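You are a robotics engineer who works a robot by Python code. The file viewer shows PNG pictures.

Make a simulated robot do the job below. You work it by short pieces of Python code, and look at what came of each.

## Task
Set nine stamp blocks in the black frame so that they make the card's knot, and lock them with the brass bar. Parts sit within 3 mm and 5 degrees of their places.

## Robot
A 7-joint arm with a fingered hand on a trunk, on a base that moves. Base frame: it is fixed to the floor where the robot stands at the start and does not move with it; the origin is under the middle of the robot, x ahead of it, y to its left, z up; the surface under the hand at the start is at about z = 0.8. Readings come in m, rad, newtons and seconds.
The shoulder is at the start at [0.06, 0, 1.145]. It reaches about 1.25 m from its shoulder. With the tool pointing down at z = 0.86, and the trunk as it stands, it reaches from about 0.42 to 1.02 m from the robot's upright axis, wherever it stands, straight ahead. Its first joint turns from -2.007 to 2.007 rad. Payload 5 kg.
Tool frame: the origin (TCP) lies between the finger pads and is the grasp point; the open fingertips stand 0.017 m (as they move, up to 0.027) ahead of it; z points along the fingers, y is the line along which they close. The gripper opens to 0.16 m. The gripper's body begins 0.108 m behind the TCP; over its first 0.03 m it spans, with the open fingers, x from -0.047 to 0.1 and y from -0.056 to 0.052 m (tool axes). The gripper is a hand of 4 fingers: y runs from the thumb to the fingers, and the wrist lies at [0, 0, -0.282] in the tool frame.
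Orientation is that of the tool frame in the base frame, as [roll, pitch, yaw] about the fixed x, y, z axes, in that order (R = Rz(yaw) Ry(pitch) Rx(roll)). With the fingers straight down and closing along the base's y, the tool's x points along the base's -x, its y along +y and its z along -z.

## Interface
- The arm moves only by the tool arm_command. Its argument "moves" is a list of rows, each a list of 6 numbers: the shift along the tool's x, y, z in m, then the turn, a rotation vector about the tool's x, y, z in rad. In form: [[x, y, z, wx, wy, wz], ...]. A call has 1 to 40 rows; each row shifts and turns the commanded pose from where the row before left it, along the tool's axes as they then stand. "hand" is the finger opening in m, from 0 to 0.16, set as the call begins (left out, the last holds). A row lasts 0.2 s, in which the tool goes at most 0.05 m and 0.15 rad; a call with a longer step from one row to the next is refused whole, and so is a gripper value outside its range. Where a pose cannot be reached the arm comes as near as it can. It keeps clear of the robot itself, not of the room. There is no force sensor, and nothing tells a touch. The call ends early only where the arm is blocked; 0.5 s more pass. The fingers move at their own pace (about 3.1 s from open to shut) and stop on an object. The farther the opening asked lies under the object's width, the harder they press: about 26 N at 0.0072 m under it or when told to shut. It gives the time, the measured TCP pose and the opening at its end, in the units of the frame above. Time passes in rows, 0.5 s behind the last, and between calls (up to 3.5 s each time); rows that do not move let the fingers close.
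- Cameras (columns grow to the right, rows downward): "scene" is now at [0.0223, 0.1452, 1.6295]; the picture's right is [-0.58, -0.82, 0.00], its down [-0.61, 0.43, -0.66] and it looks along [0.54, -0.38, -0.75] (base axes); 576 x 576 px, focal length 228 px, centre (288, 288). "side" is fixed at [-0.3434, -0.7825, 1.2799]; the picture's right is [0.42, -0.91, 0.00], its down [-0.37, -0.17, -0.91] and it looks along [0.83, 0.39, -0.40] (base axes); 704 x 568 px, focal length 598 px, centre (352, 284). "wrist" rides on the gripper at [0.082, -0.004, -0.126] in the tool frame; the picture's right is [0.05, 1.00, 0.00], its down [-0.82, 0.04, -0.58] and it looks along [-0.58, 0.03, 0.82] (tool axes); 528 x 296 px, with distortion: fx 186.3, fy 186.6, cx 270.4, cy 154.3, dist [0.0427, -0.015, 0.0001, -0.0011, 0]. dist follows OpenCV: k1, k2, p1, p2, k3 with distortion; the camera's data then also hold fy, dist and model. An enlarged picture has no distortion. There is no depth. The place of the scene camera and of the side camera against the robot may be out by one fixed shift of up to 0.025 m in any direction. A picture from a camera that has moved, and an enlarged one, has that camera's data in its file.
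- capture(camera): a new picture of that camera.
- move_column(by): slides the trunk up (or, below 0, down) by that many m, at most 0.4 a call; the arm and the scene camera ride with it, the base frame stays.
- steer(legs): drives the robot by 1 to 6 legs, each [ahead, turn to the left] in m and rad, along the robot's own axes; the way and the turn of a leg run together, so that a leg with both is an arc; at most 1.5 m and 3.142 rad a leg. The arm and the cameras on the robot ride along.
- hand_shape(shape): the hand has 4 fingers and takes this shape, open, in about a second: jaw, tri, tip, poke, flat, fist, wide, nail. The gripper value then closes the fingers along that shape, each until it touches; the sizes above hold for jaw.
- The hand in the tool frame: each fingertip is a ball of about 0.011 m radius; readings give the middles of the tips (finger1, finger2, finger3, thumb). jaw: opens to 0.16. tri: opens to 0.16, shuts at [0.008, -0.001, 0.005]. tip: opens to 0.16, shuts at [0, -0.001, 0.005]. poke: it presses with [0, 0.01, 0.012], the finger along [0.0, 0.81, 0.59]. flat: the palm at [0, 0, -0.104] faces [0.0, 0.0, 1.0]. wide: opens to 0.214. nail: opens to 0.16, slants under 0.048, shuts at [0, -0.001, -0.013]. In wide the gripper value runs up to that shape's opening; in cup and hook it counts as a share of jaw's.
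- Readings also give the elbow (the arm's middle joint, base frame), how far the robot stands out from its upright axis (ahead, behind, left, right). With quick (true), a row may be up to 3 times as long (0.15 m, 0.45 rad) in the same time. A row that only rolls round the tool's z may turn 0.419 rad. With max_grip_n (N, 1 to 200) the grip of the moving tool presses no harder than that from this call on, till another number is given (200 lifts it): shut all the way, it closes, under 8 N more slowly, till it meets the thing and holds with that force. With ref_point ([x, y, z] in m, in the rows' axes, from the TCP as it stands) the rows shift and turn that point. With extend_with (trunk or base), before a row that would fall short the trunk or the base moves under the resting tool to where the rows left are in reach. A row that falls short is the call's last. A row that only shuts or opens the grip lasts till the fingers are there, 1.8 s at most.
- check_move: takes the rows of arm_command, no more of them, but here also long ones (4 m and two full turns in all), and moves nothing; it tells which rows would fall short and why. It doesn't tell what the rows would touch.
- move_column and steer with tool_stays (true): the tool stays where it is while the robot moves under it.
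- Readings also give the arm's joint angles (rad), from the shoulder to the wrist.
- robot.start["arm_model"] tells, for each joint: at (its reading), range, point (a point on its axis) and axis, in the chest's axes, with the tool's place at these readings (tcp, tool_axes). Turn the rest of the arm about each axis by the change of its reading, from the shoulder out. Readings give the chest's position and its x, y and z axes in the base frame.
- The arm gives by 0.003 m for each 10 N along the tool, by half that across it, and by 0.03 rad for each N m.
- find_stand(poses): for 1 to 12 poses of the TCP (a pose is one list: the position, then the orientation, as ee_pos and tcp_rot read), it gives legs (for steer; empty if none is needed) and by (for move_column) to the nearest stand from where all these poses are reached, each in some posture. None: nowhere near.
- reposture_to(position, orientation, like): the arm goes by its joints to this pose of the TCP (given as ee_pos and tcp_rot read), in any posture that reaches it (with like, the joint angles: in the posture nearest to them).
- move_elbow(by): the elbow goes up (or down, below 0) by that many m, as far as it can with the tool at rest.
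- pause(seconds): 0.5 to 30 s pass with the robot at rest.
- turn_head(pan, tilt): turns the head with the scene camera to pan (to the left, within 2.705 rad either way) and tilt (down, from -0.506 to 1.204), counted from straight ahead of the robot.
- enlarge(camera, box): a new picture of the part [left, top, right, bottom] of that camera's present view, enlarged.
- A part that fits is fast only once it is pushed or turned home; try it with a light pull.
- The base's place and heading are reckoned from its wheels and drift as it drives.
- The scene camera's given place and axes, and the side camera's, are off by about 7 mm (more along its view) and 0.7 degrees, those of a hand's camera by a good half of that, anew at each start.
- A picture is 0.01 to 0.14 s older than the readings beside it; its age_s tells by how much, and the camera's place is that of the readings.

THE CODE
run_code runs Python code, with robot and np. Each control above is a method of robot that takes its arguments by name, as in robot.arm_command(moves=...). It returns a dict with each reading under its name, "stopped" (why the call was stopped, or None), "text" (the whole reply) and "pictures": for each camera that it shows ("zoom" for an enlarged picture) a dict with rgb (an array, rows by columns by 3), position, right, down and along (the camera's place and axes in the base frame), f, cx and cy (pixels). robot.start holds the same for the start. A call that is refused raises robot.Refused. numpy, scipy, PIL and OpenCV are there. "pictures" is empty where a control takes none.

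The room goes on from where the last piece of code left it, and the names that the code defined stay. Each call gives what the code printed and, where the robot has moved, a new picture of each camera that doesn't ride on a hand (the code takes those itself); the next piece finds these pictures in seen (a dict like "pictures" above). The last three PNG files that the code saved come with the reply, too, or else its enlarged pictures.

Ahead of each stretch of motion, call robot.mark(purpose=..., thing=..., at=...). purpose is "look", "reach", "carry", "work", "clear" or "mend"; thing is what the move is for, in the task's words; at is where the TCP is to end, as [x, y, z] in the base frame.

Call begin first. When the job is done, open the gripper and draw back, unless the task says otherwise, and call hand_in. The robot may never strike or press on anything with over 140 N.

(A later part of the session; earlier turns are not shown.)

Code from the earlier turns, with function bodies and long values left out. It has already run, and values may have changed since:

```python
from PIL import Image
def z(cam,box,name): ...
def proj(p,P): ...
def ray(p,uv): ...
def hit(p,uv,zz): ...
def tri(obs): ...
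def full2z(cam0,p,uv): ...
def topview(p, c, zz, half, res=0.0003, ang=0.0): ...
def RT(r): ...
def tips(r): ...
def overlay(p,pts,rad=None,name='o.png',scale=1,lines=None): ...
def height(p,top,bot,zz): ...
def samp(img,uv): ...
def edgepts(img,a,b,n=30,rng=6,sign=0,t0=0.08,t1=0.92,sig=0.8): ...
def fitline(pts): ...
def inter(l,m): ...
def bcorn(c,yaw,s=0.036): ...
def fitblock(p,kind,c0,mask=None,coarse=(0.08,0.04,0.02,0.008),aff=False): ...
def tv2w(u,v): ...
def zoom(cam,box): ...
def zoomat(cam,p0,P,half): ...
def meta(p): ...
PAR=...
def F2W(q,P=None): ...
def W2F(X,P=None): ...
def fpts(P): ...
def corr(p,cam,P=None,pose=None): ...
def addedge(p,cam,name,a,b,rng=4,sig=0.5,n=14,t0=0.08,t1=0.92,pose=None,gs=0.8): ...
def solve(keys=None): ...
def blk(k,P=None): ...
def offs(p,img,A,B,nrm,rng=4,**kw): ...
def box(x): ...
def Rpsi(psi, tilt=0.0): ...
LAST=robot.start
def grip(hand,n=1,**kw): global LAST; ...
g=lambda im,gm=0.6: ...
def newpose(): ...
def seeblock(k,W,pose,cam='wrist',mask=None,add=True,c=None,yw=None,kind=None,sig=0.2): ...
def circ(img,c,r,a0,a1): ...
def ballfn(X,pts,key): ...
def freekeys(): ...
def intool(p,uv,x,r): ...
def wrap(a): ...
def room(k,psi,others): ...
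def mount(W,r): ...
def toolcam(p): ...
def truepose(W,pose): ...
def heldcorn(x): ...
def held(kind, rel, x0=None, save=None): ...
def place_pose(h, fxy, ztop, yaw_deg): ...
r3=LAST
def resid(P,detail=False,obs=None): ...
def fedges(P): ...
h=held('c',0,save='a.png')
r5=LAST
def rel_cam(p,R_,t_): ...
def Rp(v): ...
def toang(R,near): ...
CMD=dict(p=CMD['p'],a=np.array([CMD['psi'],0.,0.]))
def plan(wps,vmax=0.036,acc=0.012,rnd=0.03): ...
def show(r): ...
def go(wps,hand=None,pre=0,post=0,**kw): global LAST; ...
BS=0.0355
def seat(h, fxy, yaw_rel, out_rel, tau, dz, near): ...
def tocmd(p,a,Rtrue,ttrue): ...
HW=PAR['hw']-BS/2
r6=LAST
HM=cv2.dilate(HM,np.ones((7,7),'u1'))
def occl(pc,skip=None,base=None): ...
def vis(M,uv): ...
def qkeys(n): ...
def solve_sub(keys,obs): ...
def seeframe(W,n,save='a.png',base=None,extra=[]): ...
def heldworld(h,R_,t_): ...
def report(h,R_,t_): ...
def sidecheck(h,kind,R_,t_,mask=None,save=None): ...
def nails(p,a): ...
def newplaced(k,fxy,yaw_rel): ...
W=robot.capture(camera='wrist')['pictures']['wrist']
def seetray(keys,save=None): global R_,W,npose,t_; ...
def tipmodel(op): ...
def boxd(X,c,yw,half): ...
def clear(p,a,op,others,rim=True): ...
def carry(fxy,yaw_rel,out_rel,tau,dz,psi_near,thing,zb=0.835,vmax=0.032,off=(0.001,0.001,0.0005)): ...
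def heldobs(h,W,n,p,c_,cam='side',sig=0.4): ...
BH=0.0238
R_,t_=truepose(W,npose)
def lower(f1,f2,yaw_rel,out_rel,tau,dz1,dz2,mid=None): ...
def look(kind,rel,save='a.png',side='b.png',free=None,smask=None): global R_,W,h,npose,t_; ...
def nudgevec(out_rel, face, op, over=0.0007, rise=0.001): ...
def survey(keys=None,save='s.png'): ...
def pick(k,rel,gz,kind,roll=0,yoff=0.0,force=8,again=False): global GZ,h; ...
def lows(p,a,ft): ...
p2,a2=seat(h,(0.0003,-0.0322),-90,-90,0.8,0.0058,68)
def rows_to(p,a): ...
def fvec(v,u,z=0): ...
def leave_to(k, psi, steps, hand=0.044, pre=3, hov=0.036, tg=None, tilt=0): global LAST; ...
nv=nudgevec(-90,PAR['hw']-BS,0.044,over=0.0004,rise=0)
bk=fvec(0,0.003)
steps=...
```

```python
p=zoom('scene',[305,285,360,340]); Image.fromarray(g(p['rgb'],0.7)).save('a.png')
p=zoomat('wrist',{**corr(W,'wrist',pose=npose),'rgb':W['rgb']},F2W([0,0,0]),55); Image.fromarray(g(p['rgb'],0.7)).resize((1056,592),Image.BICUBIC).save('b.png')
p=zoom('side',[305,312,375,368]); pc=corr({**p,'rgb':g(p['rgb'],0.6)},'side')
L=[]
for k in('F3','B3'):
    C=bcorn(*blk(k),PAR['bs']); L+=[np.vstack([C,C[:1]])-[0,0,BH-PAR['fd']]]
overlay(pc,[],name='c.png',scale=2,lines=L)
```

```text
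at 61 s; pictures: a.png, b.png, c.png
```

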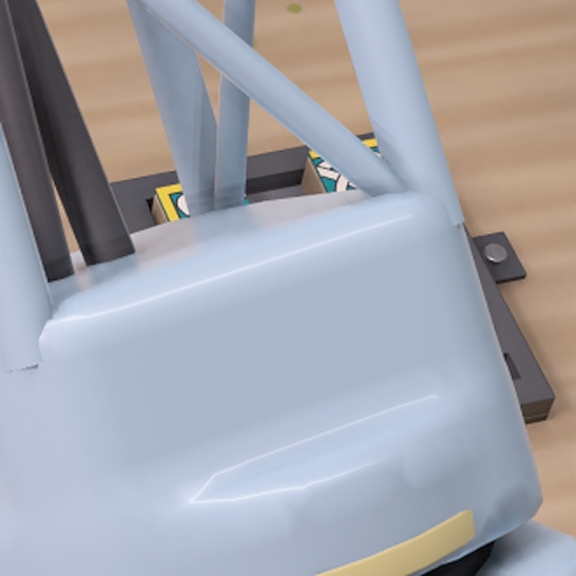

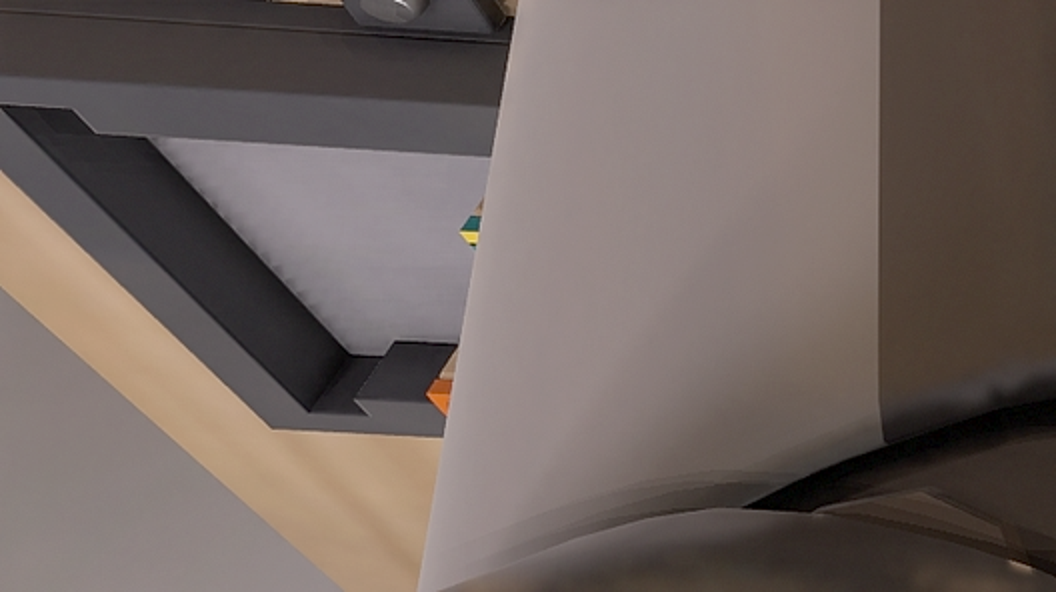

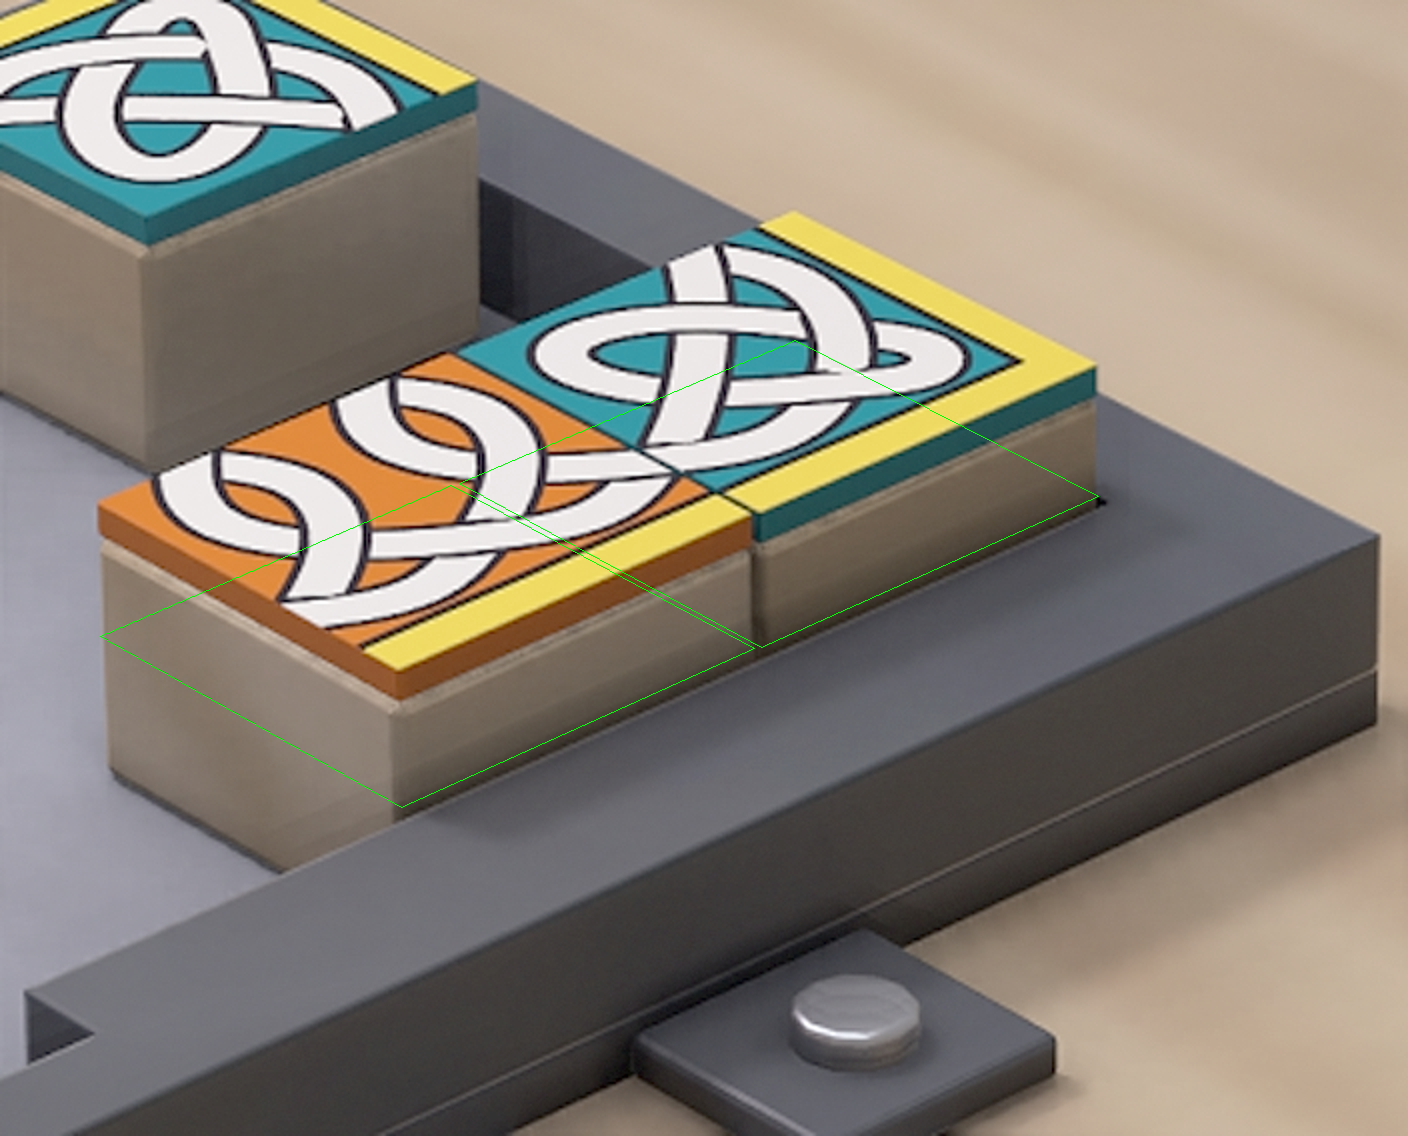

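```python
if pick('H',0,0.0018,'e'):
    print(LAST['fingertips'])
    r=carry((-0.0045,HW-0.002),90,90,6,0.0238+0.004,68,'orange edge stamp block',off=(0.0008,0.0005,0.0003))
    look('e',0)
```

```text
4 rows t 61.8 stop None pos [ 0.7662 -0.1561  0.8303] err mm [-1.8  0.2  0.9] rot mrad [-3. -6. -1.] w 0.0439 tips [0.0002, 0.033, 0.0064] [0.0007, -0.0352, 0.0037] q [0.279, 0.848, 0.091, 1.62, -0.117, 0.677, 0.197] chest z 1.1448
held: fit 5.3 res 0.04 centre mm [ 0.89 -0.96  1.89] rot deg [-0.05  0.27  0.1 ]
t 63.3 stop None pos [ 0.7664 -0.1562  0.8303] err mm [-1.6  0.1  0.9] rot mrad [-3. -6. -1.] w 0.032 tips [-0.0002, 0.0249, 0.0062] [0.0007, -0.0286, 0.0039] q [0.279, 0.848, 0.091, 1.62, -0.117, 0.677, 0.197] chest z 1.1448
held: fit 5.5 res 0.02 centre mm [ 0.98 -1.04  1.19] rot deg [-0.47  0.25  0.08]
[[0.0298, 0.109, -0.0017], [-0.0002, 0.0249, 0.0062], [-0.0298, 0.1107, -0.0038], [0.0007, -0.0286, 0.0039]]
19 rows t 67.4 stop None pos [ 0.3968 -0.328   0.8609] err mm [-1.4  1.1  1. ] rot mrad [1. 3. 1.] w 0.0318 tips [-0.0002, 0.0249, 0.0062] [0.0007, -0.0286, 0.0039] q [1.33, 0.592, 0.585, 2.279, -0.543, 0.449, -1.503] chest z 1.1443
held: fit 15.0 res 0.02 centre mm [ 0.84 -1.05  1.26] rot deg [-0.42  0.25  0.09]
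zoom 1.7 oF:18/0.10 oN:38/-0.60 oL:24/-0.02 oR:30/-0.13 iF:3/0.12 iL:11/0.54 iR:12/0.03 iN:38/0.59 bL:12/-0.31 bR:11/-0.02 q [np.float64(-1.0), np.float64(0.0), np.float64(0.4), np.float64(2.2), np.float64(-2.7), np.float64(0.3)]
side check: fit 35.3 off (right, down) mm [ 0.21 -0.17]
true-cmd [-1.9  0.3  1. ]
bottom corners in frame (mm; z over floor) [[-23.5, 52.7, 32.7], [12.1, 52.8, 32.8], [12.2, 17.5, 29.1], [-23.4, 17.4, 29.1]]
nails [[-4.9, 60.8, 39.5], [-4.6, 3.4, 34.9]]
at 67 s; pictures: scene, side, a.png, b.png
```

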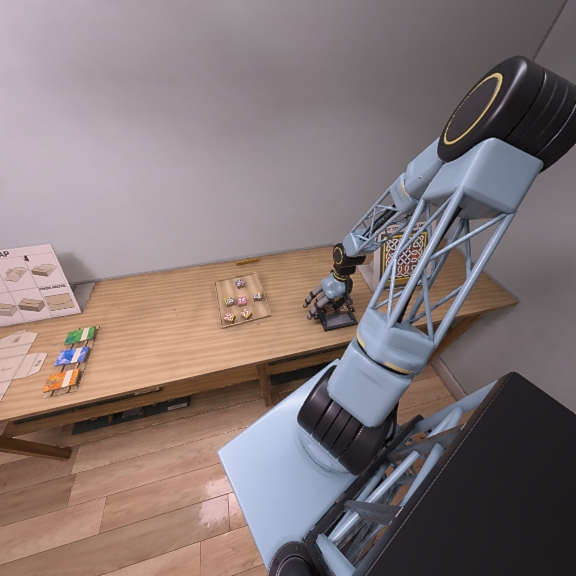

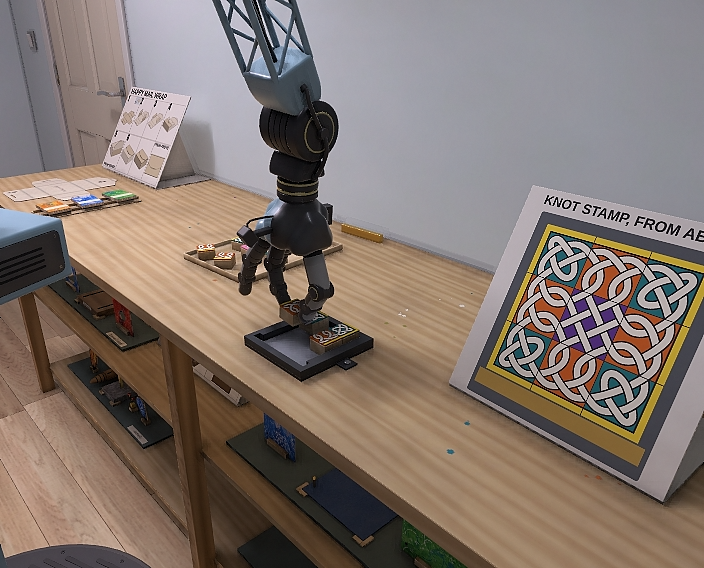

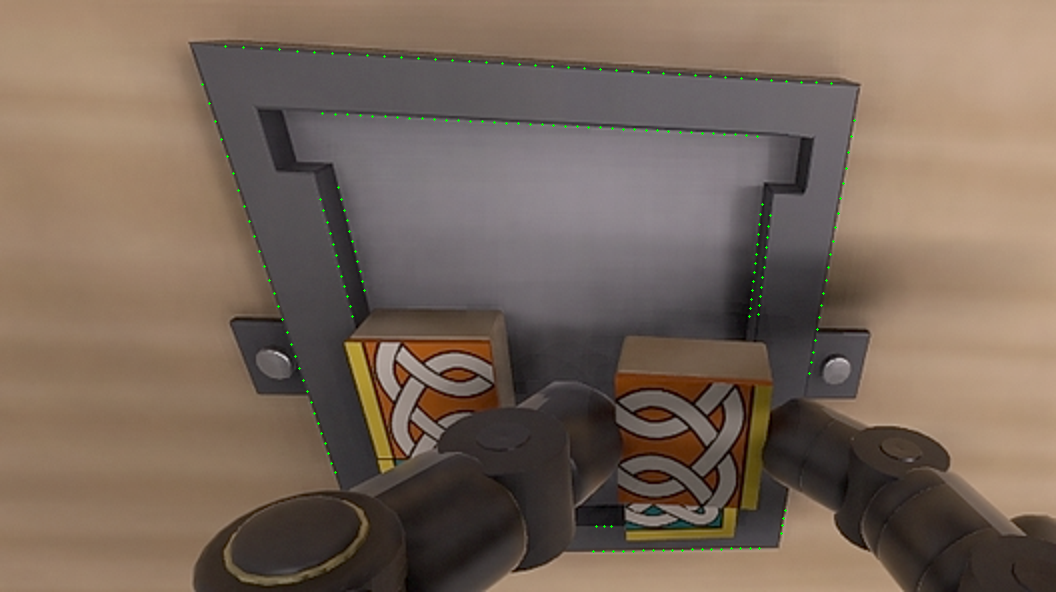

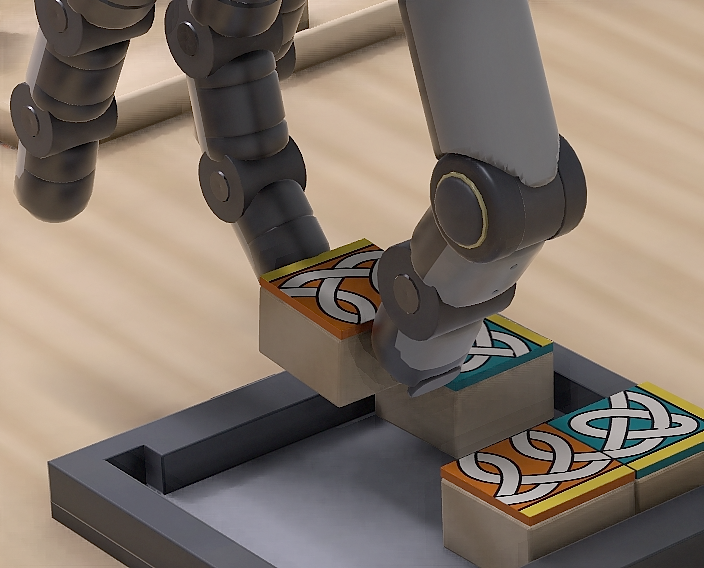

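```python
for tau,dz in((6,0.0021),(7,0.0013),(8,0.0005)):
    p2,a2=seat(h,(0.0009,HW-0.0005),90,90,tau,dz,68); print(tau,nails(p2,a2),clear(p2,a2,0.039,['B3','F3'],rim=False),clear(p2,a2,0.032,['B3','F3'],rim=False))
tau,dz=7,0.0013
wp=[(*tocmd(*seat(h,f,90,90,tau,z_,68),R_,t_),v_) for f,z_,v_ in(((-0.0048,HW-0.0015),0.004,0.008),((-0.003,HW-0.0008),dz+0.0002,0.003),((0.0011,HW-0.0005),dz,0.002))]
r=go(wp,rnd=0.002)
look('e',0)
```

```text
6 [[1.8, 62.0, 12.5], [1.9, 4.6, 8.0]] {'f': (71.7, 'B3'), 't': (3.3, 'B3')} {'f': (68.2, 'B3'), 't': (6.4, 'B3')}
7 [[1.8, 61.8, 12.5], [1.9, 4.5, 6.9]] {'f': (71.3, 'B3'), 't': (2.1, 'B3')} {'f': (67.8, 'B3'), 't': (5.3, 'B3')}
8 [[1.8, 61.6, 12.5], [1.9, 4.4, 5.9]] {'f': (70.9, 'B3'), 't': (1.0, 'B3')} {'f': (67.4, 'B3'), 't': (4.3, 'B3')}
7 rows t 69.1 stop None pos [ 0.4022 -0.3303  0.8324] err mm [-2.6  0.8 -0.1] rot mrad [ 3.  0. -4.] w 0.0318 tips [-0.0002, 0.0249, 0.0062] [0.0007, -0.0286, 0.0039] q [1.297, 0.654, 0.541, 2.26, -0.571, 0.408, -1.487] chest z 1.1443
held: fit 14.9 res 0.04 centre mm [ 1.12 -0.96  1.19] rot deg [-0.38  0.22  0.15]
zoom 1.5 oF:18/-0.01 oN:38/0.57 oL:25/-0.09 oR:25/-0.10 iF:7/0.01 iL:9/0.34 iR:12/0.19 iN:38/-0.63 bF:3/-0.12 bL:10/-0.40 bR:12/0.02 q [np.float64(0.5), np.float64(-0.3), np.float64(0.5), np.float64(0.3), np.float64(-1.0), np.float64(0.2)]
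side check: fit 35.0 off (right, down) mm [-0.21 -0.23]
true-cmd [-2.1  0.3  0.2]
bottom corners in frame (mm; z over floor) [[-17.2, 53.8, 4.8], [18.4, 53.8, 4.8], [18.4, 18.5, 0.6], [-17.1, 18.4, 0.6]]
nails [[1.7, 61.6, 11.6], [1.9, 4.3, 6.2]]
at 69 s; pictures: scene, side, a.png, b.png
```

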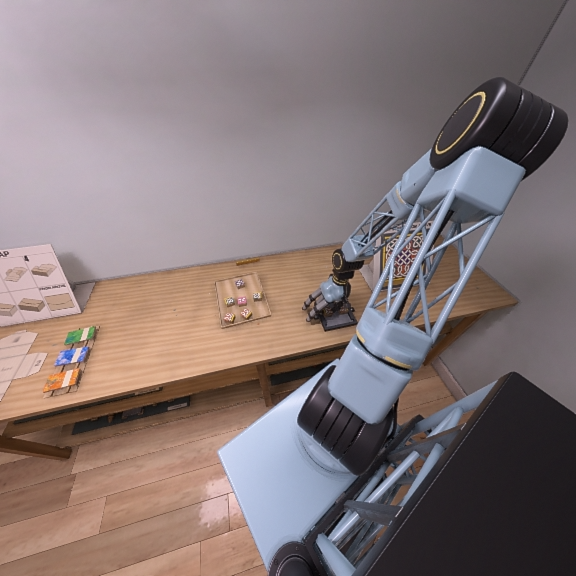

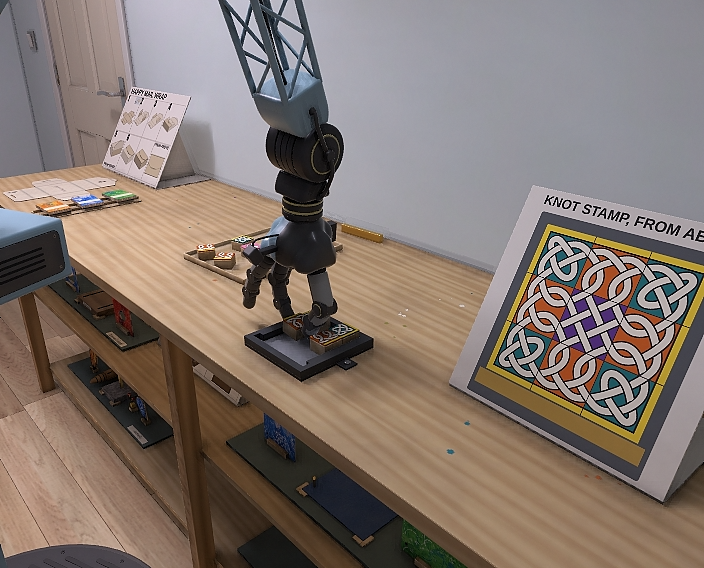

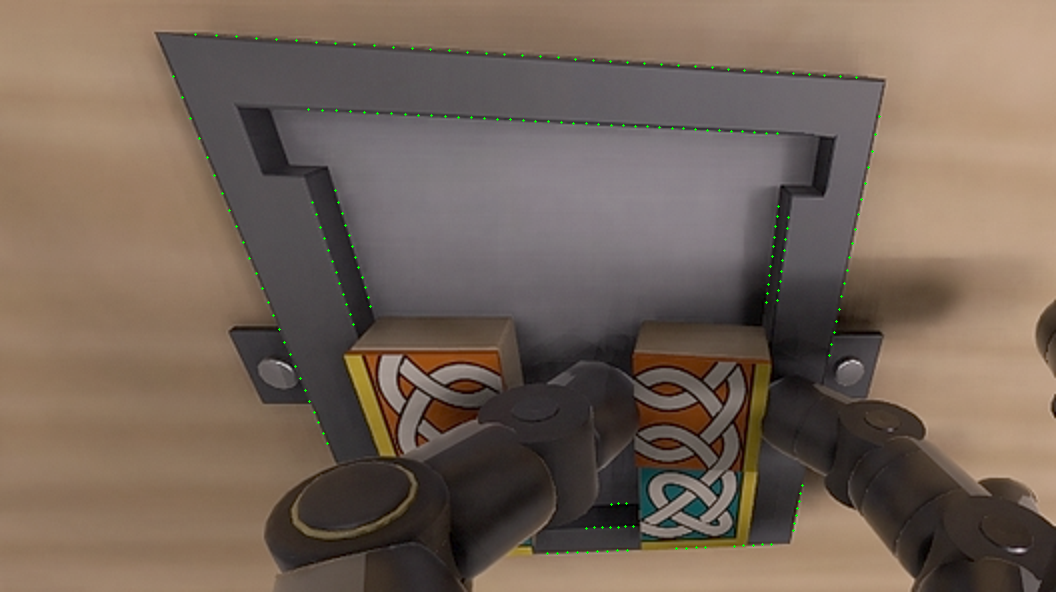

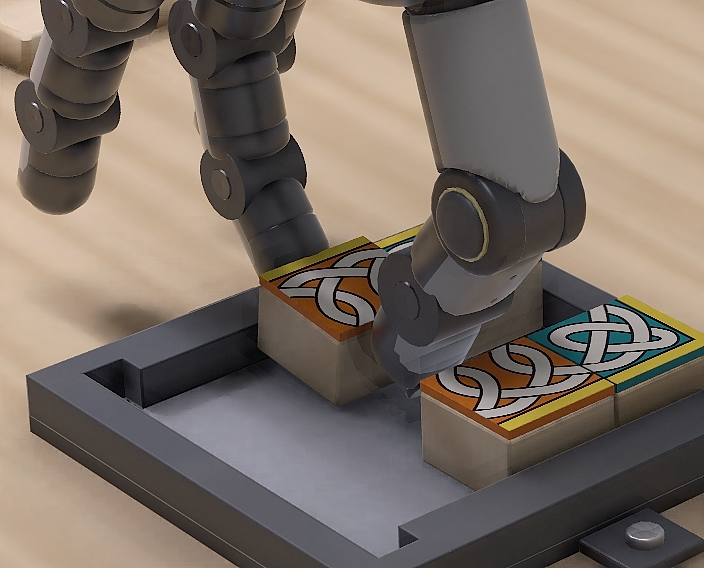

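```python
def steps_go(steps,hand=None,pre=0):
    global LAST
    p0=CMD['p'].copy(); a0=CMD['a'].copy(); rows=[[0.]*6]*pre+[rows_to(p0+s,a0) for s in steps]
    LAST=robot.arm_command(moves=rows,**({} if hand is None else dict(hand=hand))); show(LAST)
robot.mark(purpose='work',thing='push the left-side stamp blocks against the frame',at=[float(x) for x in CMD['p']+fvec(0,0.006)])
nv=nudgevec(90,PAR['hw']-BS,0.041,over=0.0013,rise=0.001)
steps_go([nv*0.65,nv],hand=0.041,pre=3)
GZ=0.001; look('e',0)
hh=held('e',0,save='c.png')
print((W2F(np.array(LAST['fingertips'])@R_.T+t_)+[0,0,PAR['fd']]).round(4))
```

```text
nudge mm 5.7 tip height 19.6
t 71.2 stop None pos [ 0.4067 -0.3254  0.834 ] err mm [-0.2  0.4  0.5] rot mrad [ 5. -1. -4.] w 0.0411 tips [0.0001, 0.0309, 0.0058] [-0.0001, -0.0347, 0.004] q [1.285, 0.649, 0.541, 2.262, -0.569, 0.405, -1.477] chest z 1.1443
held: fit 53.0 res 4.27 centre mm [  8.73  -1.89 -10.06] rot deg [ 0.81  7.88 -0.19]
zoom 1.5 oF:20/0.03 oN:38/0.41 oL:25/-0.04 oR:26/-0.12 iL:11/0.35 iR:12/0.16 iN:38/-0.49 bL:12/-0.41 bR:12/-0.02 q [np.float64(-0.4), np.float64(0.2), np.float64(0.2), np.float64(1.0), np.float64(-1.0), np.float64(0.7)]
side check: fit 52.3 off (right, down) mm [-4.48  1.41]
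true-cmd [ 0.3 -1.2  0.6]
bottom corners in frame (mm; z over floor) [[-25.2, 56.0, 19.4], [10.1, 56.8, 14.7], [10.4, 21.4, 11.2], [-24.9, 20.6, 15.8]]
nails [[4.5, 66.9, 13.0], [4.7, 9.7, 7.5]]
held: fit 53.0 res 4.34 centre mm [ 8.69 -1.87 -9.98] rot deg [ 0.77  7.86 -0.24]
[[-0.0264  0.161   0.0583]
 [ 0.0043  0.0708  0.0268]
 [ 0.034   0.1612  0.0584]
 [ 0.0047  0.0054  0.0211]]
at 71 s; pictures: scene, side, a.png, b.png, c.png
```

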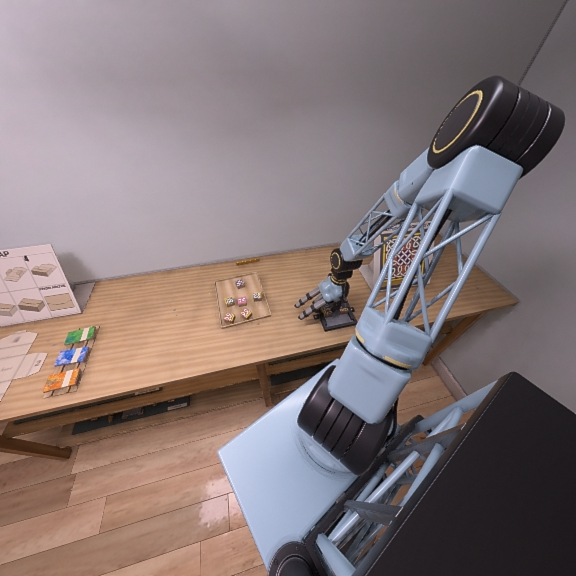

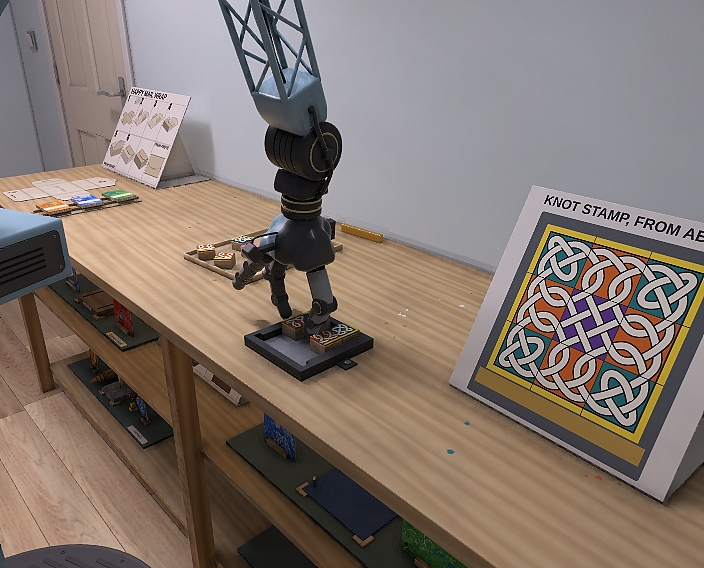

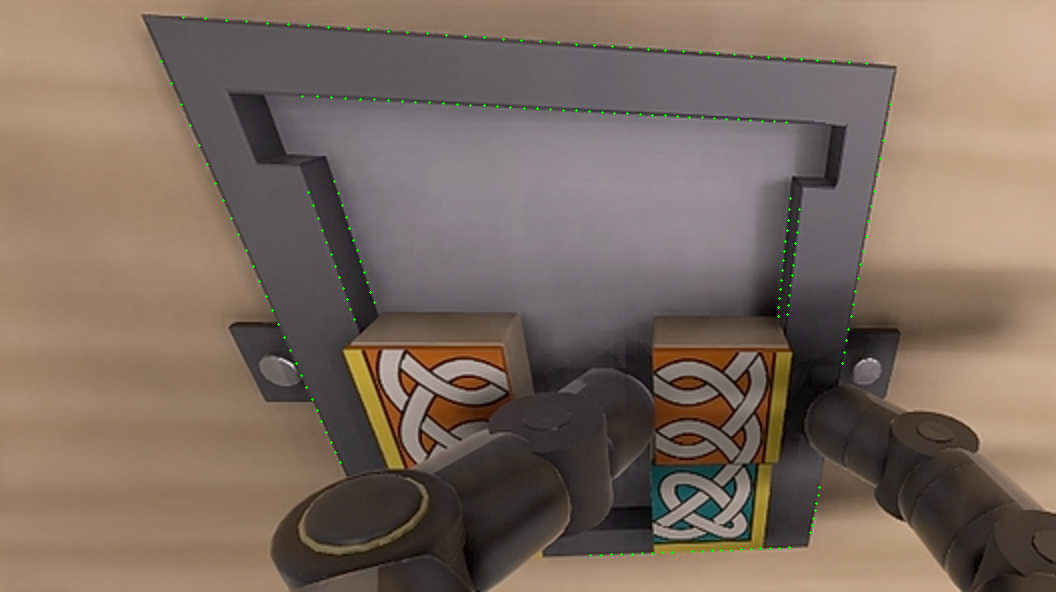

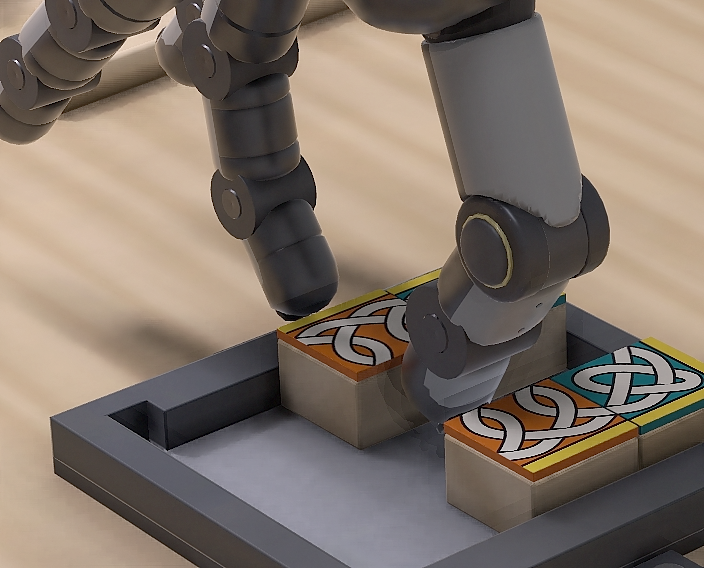

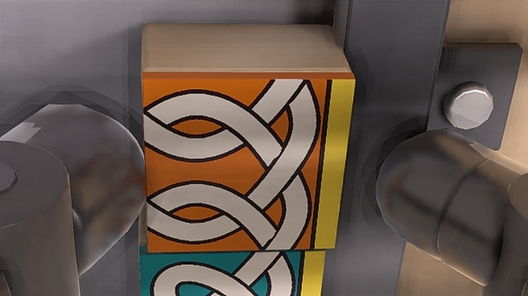

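```python
def wsurvey(keys,base=None):
    zt=PAR['fz']-PAR['fd']+0.02383; M=HM if base is None else base
    for k in keys:
        pc=corr(W,'wrist',pose=npose); C=bcorn(*blk(k),PAR['bs'])
        def mask(Q): return vis(M,proj(pc,C[0]+Q[:,:1]*(C[1]-C[0])+Q[:,1:]*(C[3]-C[0])))
        p,c_,e=seeblock(k,W,npose,mask=mask,add=False); X=hit(corr(p,'wrist',pose=npose),c_,zt)
        U=(X[0]+X[1]-X[2]-X[3]);V=(X[0]+X[3]-X[1]-X[2]); U=U+np.array([V[1],-V[0],0]); yw=np.arctan2(U[1],U[0]); c=X.mean(0)
        print(k,'fit',round(e,1),'frame mm',(W2F(c)[:2]*1000).round(2),'yaw',round(wrap(np.degrees(yw-PAR['fyaw'])),2),'sides',(np.linalg.norm(X-np.roll(X,1,0),axis=1)*1000).round(1))
        if e<22: PAR.update({k+'x':c[0],k+'y':c[1],k+'z':zt,k+'a':yw})
HM2=HM.copy(); HM2[100:175,249:300]=0
newplaced('H3',(0.0006,0.0366),90); X=F2W([0.0364,0.035,0.0118]); PAR.update(A3x=X[0],A3y=X[1])
wsurvey(['H3','A3','B3'],HM2)
```

```text
H3 fit 14.3 frame mm [ 0.6  36.39] yaw 90.06 sides [35.6 35.6 35.6 35.6]
A3 fit 16.9 frame mm [36.61 34.69] yaw -0.1 sides [35.6 35.6 35.6 35.6]
B3 fit 24.3 frame mm [  0.19 -35.55] yaw -89.81 sides [35.2 35.5 35.3 35.5]
at 71 s; pictures: 205_zoom.png, 206_zoom.png, 207_zoom.png
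```

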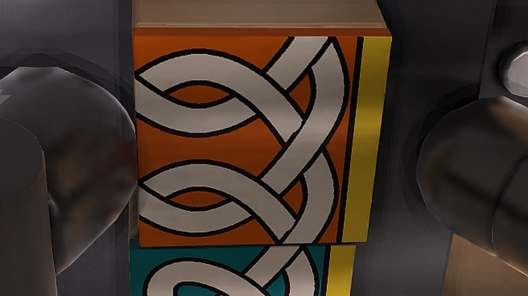

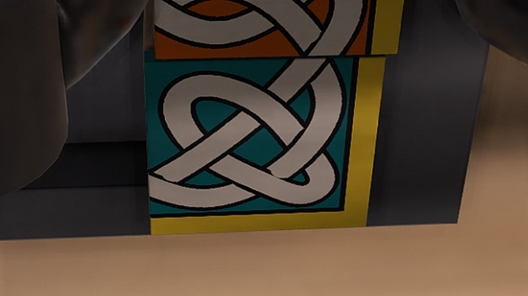

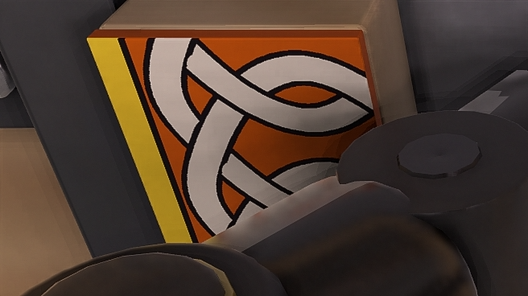

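```python
steps=[fvec(-0.002,0.0014),fvec(-0.002,0.0014),fvec(0.002,-0.0025),fvec(0.016,-0.0032),fvec(0.029,-0.003),fvec(0.0315,-0.001),fvec(0.0315,0.0016),fvec(0.0315,0.0016),fvec(0.0315,-0.0005,0.0005)]
r=leave_to('C',np.degrees(blk('C')[1]),steps,hand=0.041,pre=0)
survey()
seetray('C',save='a.png')
```

```text
25 rows t 76.4 stop None pos [ 0.7011 -0.0139  0.864 ] err mm [-1.8  1.3  0.1] rot mrad [ 1. -2.  2.] w 0.0414 tips [0.0001, 0.0309, 0.0058] [0.0, -0.0329, 0.0043] q [0.113, 0.688, 0.117, 1.866, -0.138, 0.597, 0.269] chest z 1.1447
A3 fit 8.1 frame mm [36.58 36.62] yaw 0.01 sides [35.6 35.6]
F3 fit 7.1 frame mm [ 36.65 -35.33] yaw -89.96 sides [35.6 35.6]
B3 fit 5.1 frame mm [  0.49 -35.21] yaw -89.73 sides [35.6 35.6]
H3 fit 6.2 frame mm [ 0.58 36.72] yaw 90.03 sides [35.6 35.6]
C 7.5; res [np.float64(0.2)] true-cmd [-1.5 -0.4  0.8]
at 76 s; pictures: scene, side, s.png, a.png
```

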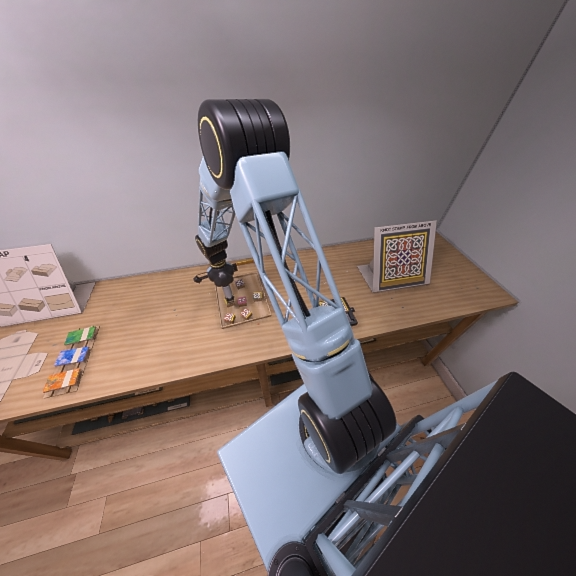

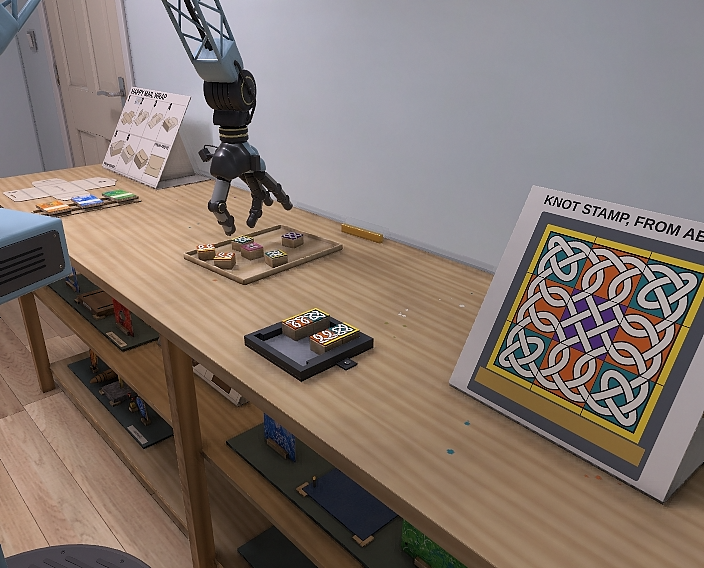

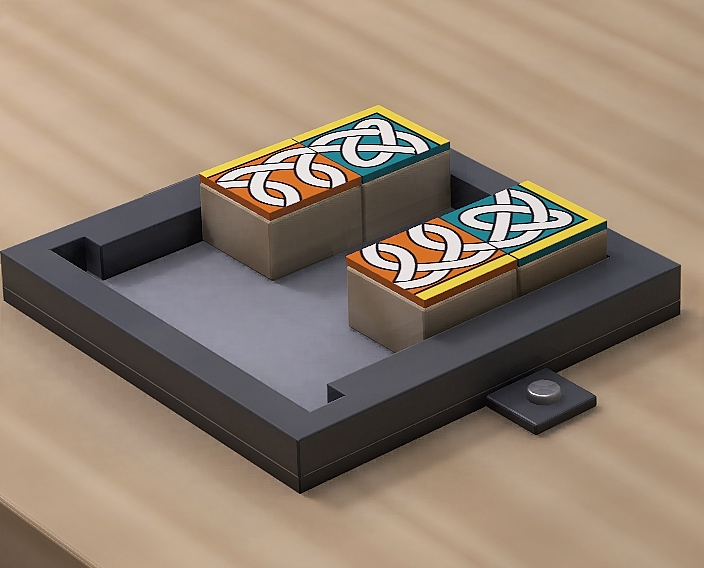

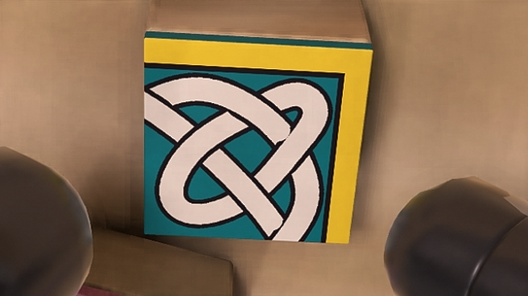

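```python
BS=0.0359; HF=PAR['hl']-BS/2; HW=PAR['hw']-BS/2
def heldframe(): return None
if pick('C',0,0.0018,'c'):
    print(LAST['fingertips'])
    r=carry((-0.0375,HW-0.0018),90,90,7.5,0.0238+0.004,68,'teal corner stamp block',off=(0.0008,0.0003,0.0))
    look('c',0)
```

```text
4 rows t 77.8 stop None pos [ 0.7044 -0.0144  0.8305] err mm [0.5 0.5 1.1] rot mrad [-2. -0.  1.] w 0.0414 tips [0.0001, 0.0309, 0.0058] [0.0, -0.0329, 0.0043] q [0.12, 0.745, 0.127, 1.857, -0.171, 0.548, 0.293] chest z 1.1446
held: fit 8.3 res 0.07 centre mm [ 0.29 -1.08  2.24] rot deg [-0.03  0.1   0.18]
t 79.1 stop None pos [ 0.7042 -0.0147  0.8304] err mm [0.3 0.2 1. ] rot mrad [-2. -0.  1.] w 0.0326 tips [-0.0003, 0.0242, 0.0062] [-0.0001, -0.0286, 0.004] q [0.12, 0.745, 0.127, 1.857, -0.171, 0.548, 0.293] chest z 1.1446
held: fit 8.6 res 0.1 centre mm [ 0.78 -0.97  1.52] rot deg [0.45 0.09 0.16]
[[0.0301, 0.1134, -0.0065], [-0.0003, 0.0242, 0.0062], [-0.0311, 0.114, -0.0057], [-0.0001, -0.0286, 0.004]]
21 rows t 83.5 stop None pos [ 0.3658 -0.3186  0.8603] err mm [-1.4 -1.1 -0.1] rot mrad [-4. -1.  5.] w 0.0321 tips [-0.0003, 0.0242, 0.0062] [-0.0001, -0.0286, 0.004] q [1.478, 0.606, 0.682, 2.332, -0.581, 0.45, -1.513] chest z 1.1446
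held: fit 18.2 res 0.16 centre mm [ 0.74 -1.03  1.54] rot deg [0.75 0.12 0.09]
zoom 2.0 oF:12/-0.01 oN:38/-0.49 oL:24/0.43 oR:19/-0.04 iF:11/0.21 iR:11/0.09 iN:38/0.37 bF:9/-0.16 bR:11/-0.12 q [np.float64(-0.6), np.float64(0.0), np.float64(0.8), np.float64(-1.6), np.float64(-1.0), np.float64(0.4)]
side check: fit 37.5 off (right, down) mm [ 0.36 -0.13]
blocks used [('A3', 0.6)]
true-cmd [-1.  -1.5  0.2]
bottom corners in frame (mm; z over floor) [[-54.9, 51.0, 32.5], [-19.3, 51.0, 32.6], [-19.3, 15.7, 28.1], [-54.9, 15.7, 28.0]]
nails [[-36.4, 59.0, 40.3], [-36.3, 2.0, 33.3]]
at 84 s; pictures: scene, side, a.png, b.png
```

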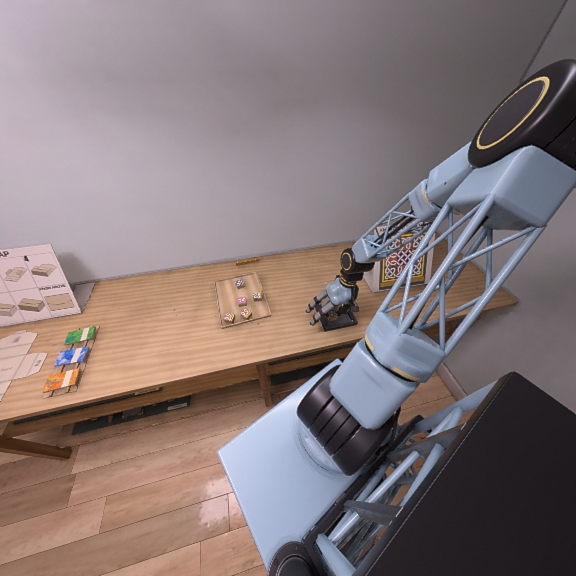

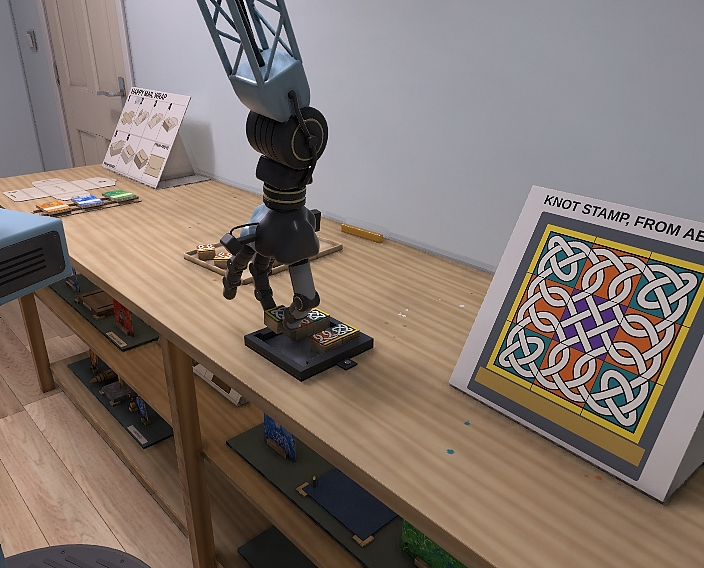

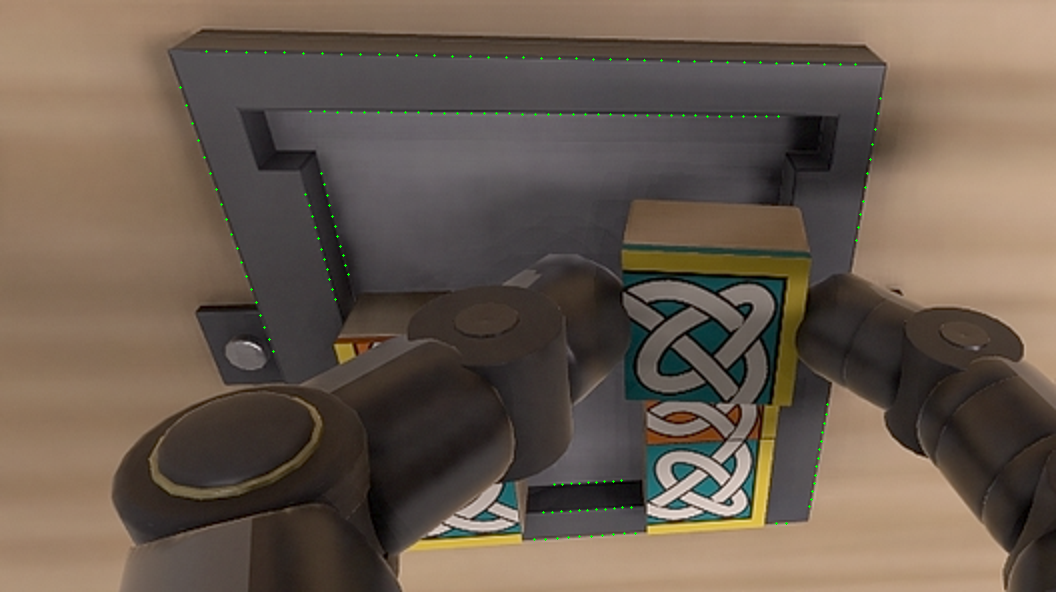

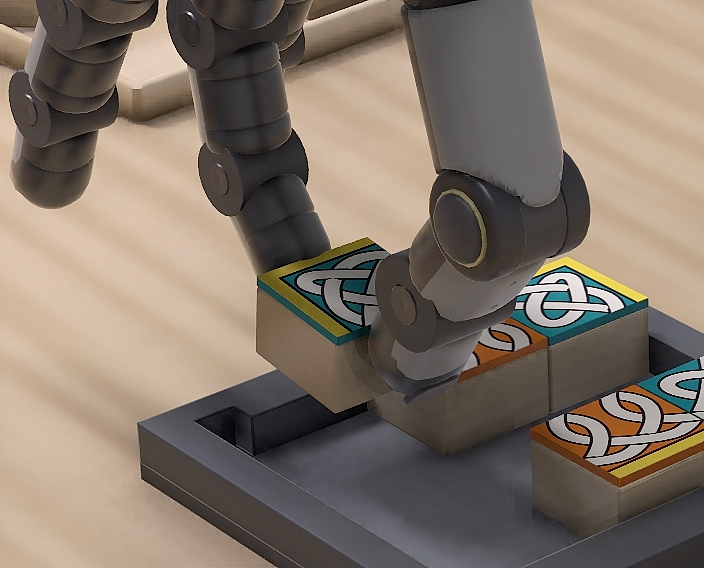

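```python
r=lower((-0.0370,HW-0.0014),(-0.0355,HW-0.0006),90,90,7.5,0.004,0.0007)
look('c',0); print(LAST['elbow'])
```

```text
nails at seat [[-34.8, 61.6, 13.2], [-34.7, 4.5, 5.9]]
5 rows t 84.8 stop None pos [ 0.3681 -0.3164  0.8329] err mm [-1.6 -0.6 -0.3] rot mrad [ 3. -1. -1.] w 0.0321 tips [-0.0003, 0.0242, 0.0062] [-0.0001, -0.0286, 0.004] q [1.41, 0.651, 0.609, 2.327, -0.634, 0.398, -1.473] chest z 1.1446
held: fit 17.7 res 0.15 centre mm [ 0.97 -1.06  1.46] rot deg [ 0.8  -0.05  0.26]
zoom 1.9 oF:12/0.07 oN:38/-0.43 oL:25/0.38 oR:16/0.01 iF:12/0.28 iR:10/0.11 iN:38/0.37 bF:12/-0.10 bR:11/-0.24 q [np.float64(0.8), np.float64(0.6), np.float64(0.7), np.float64(-2.2), np.float64(-1.5), np.float64(0.4)]
side check: fit 36.1 off (right, down) mm [ 0.31 -0.05]
blocks used [('A3', 0.6)]
true-cmd [-0.8 -1.2 -0.2]
bottom corners in frame (mm; z over floor) [[-53.5, 53.7, 4.9], [-17.9, 53.8, 5.0], [-17.8, 18.5, 0.6], [-53.4, 18.4, 0.5]]
nails [[-34.9, 61.9, 12.7], [-34.5, 4.8, 5.8]]
[0.1396, -0.3236, 1.5197]
at 85 s; pictures: scene, side, a.png, b.png
```

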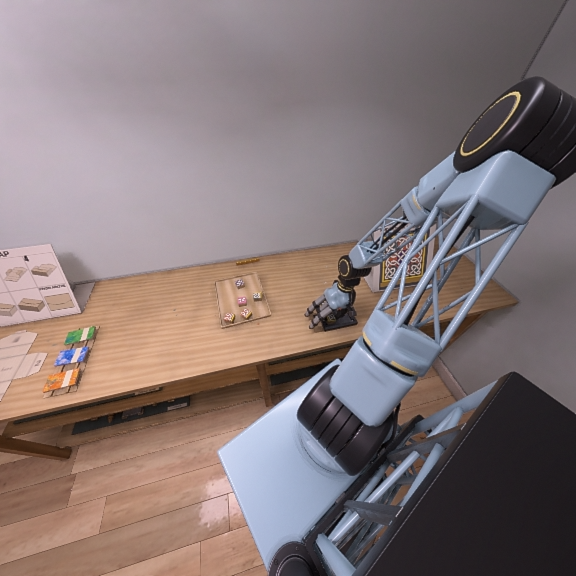

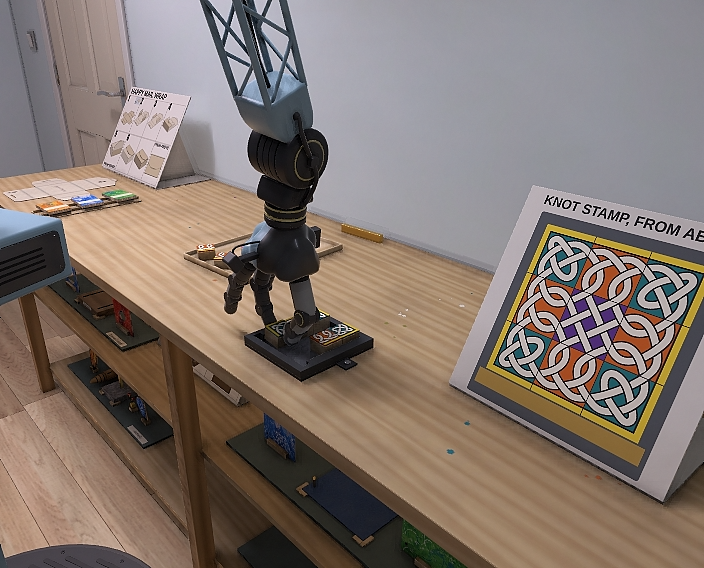

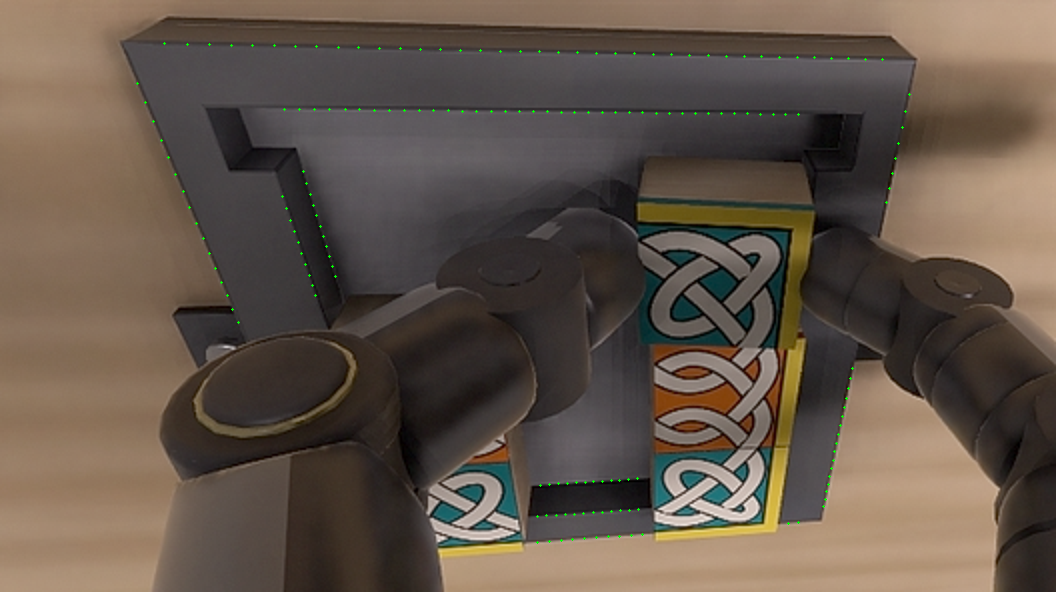

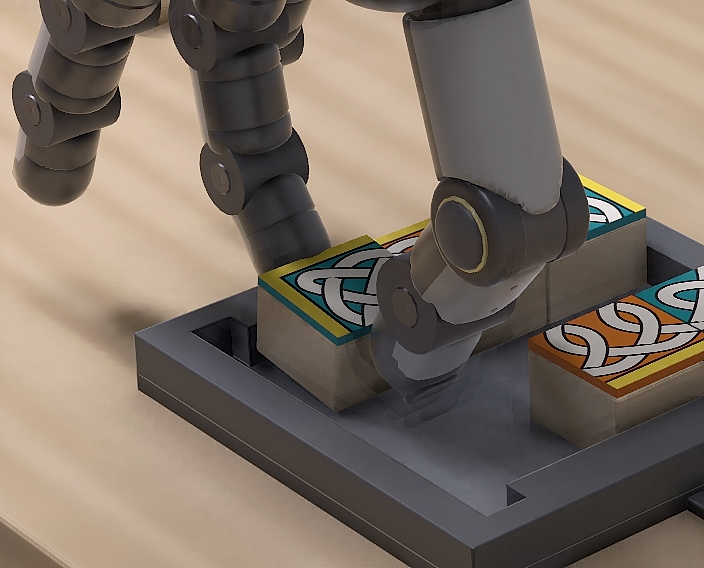

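```python
nv=nudgevec(90,PAR['hw']-BS,0.041,over=0.0028,rise=0.0007)
steps=[nv*0.65,nv,nv,nv+fvec(0,-0.002,0.0005)]
robot.mark(purpose='reach',thing='teal corner stamp block',at=[float(x) for x in blk('G')[0]])
r=leave_to('G',np.degrees(blk('G')[1])+90,steps,hand=0.041,pre=3)
newplaced('C3',(-0.0355,0.0366),90); survey()
seetray('GP',save='a.png')
```

```text
nudge mm 6.7 tip height 19.2
26 rows t 91.2 stop None pos [ 0.6593 -0.1349  0.8636] err mm [-3.1 -0.9 -0.3] rot mrad [ 1. -0. -0.] w 0.0403 tips [-0.0003, 0.0315, 0.0066] [-0.0005, -0.0331, 0.0038] q [0.257, 0.651, 0.045, 1.939, -0.052, 0.553, 0.44] chest z 1.1448
A3 fit 8.1 frame mm [36.61 36.62] yaw 0.05 sides [35.6 35.6]
F3 fit 7.0 frame mm [ 36.65 -35.33] yaw -89.96 sides [35.6 35.6]
B3 fit 5.2 frame mm [  0.49 -35.21] yaw -89.73 sides [35.6 35.6]
H3 fit 6.2 frame mm [ 0.63 36.72] yaw 90.03 sides [35.6 35.6]
C3 fit 7.1 frame mm [-35.49  36.67] yaw 90.04 sides [35.6 35.6]
G 16.0; P 38.9; res [np.float64(0.1)] true-cmd [ 4.3 -3.8  0.5]
at 91 s; pictures: scene, side, s.png, a.png
```

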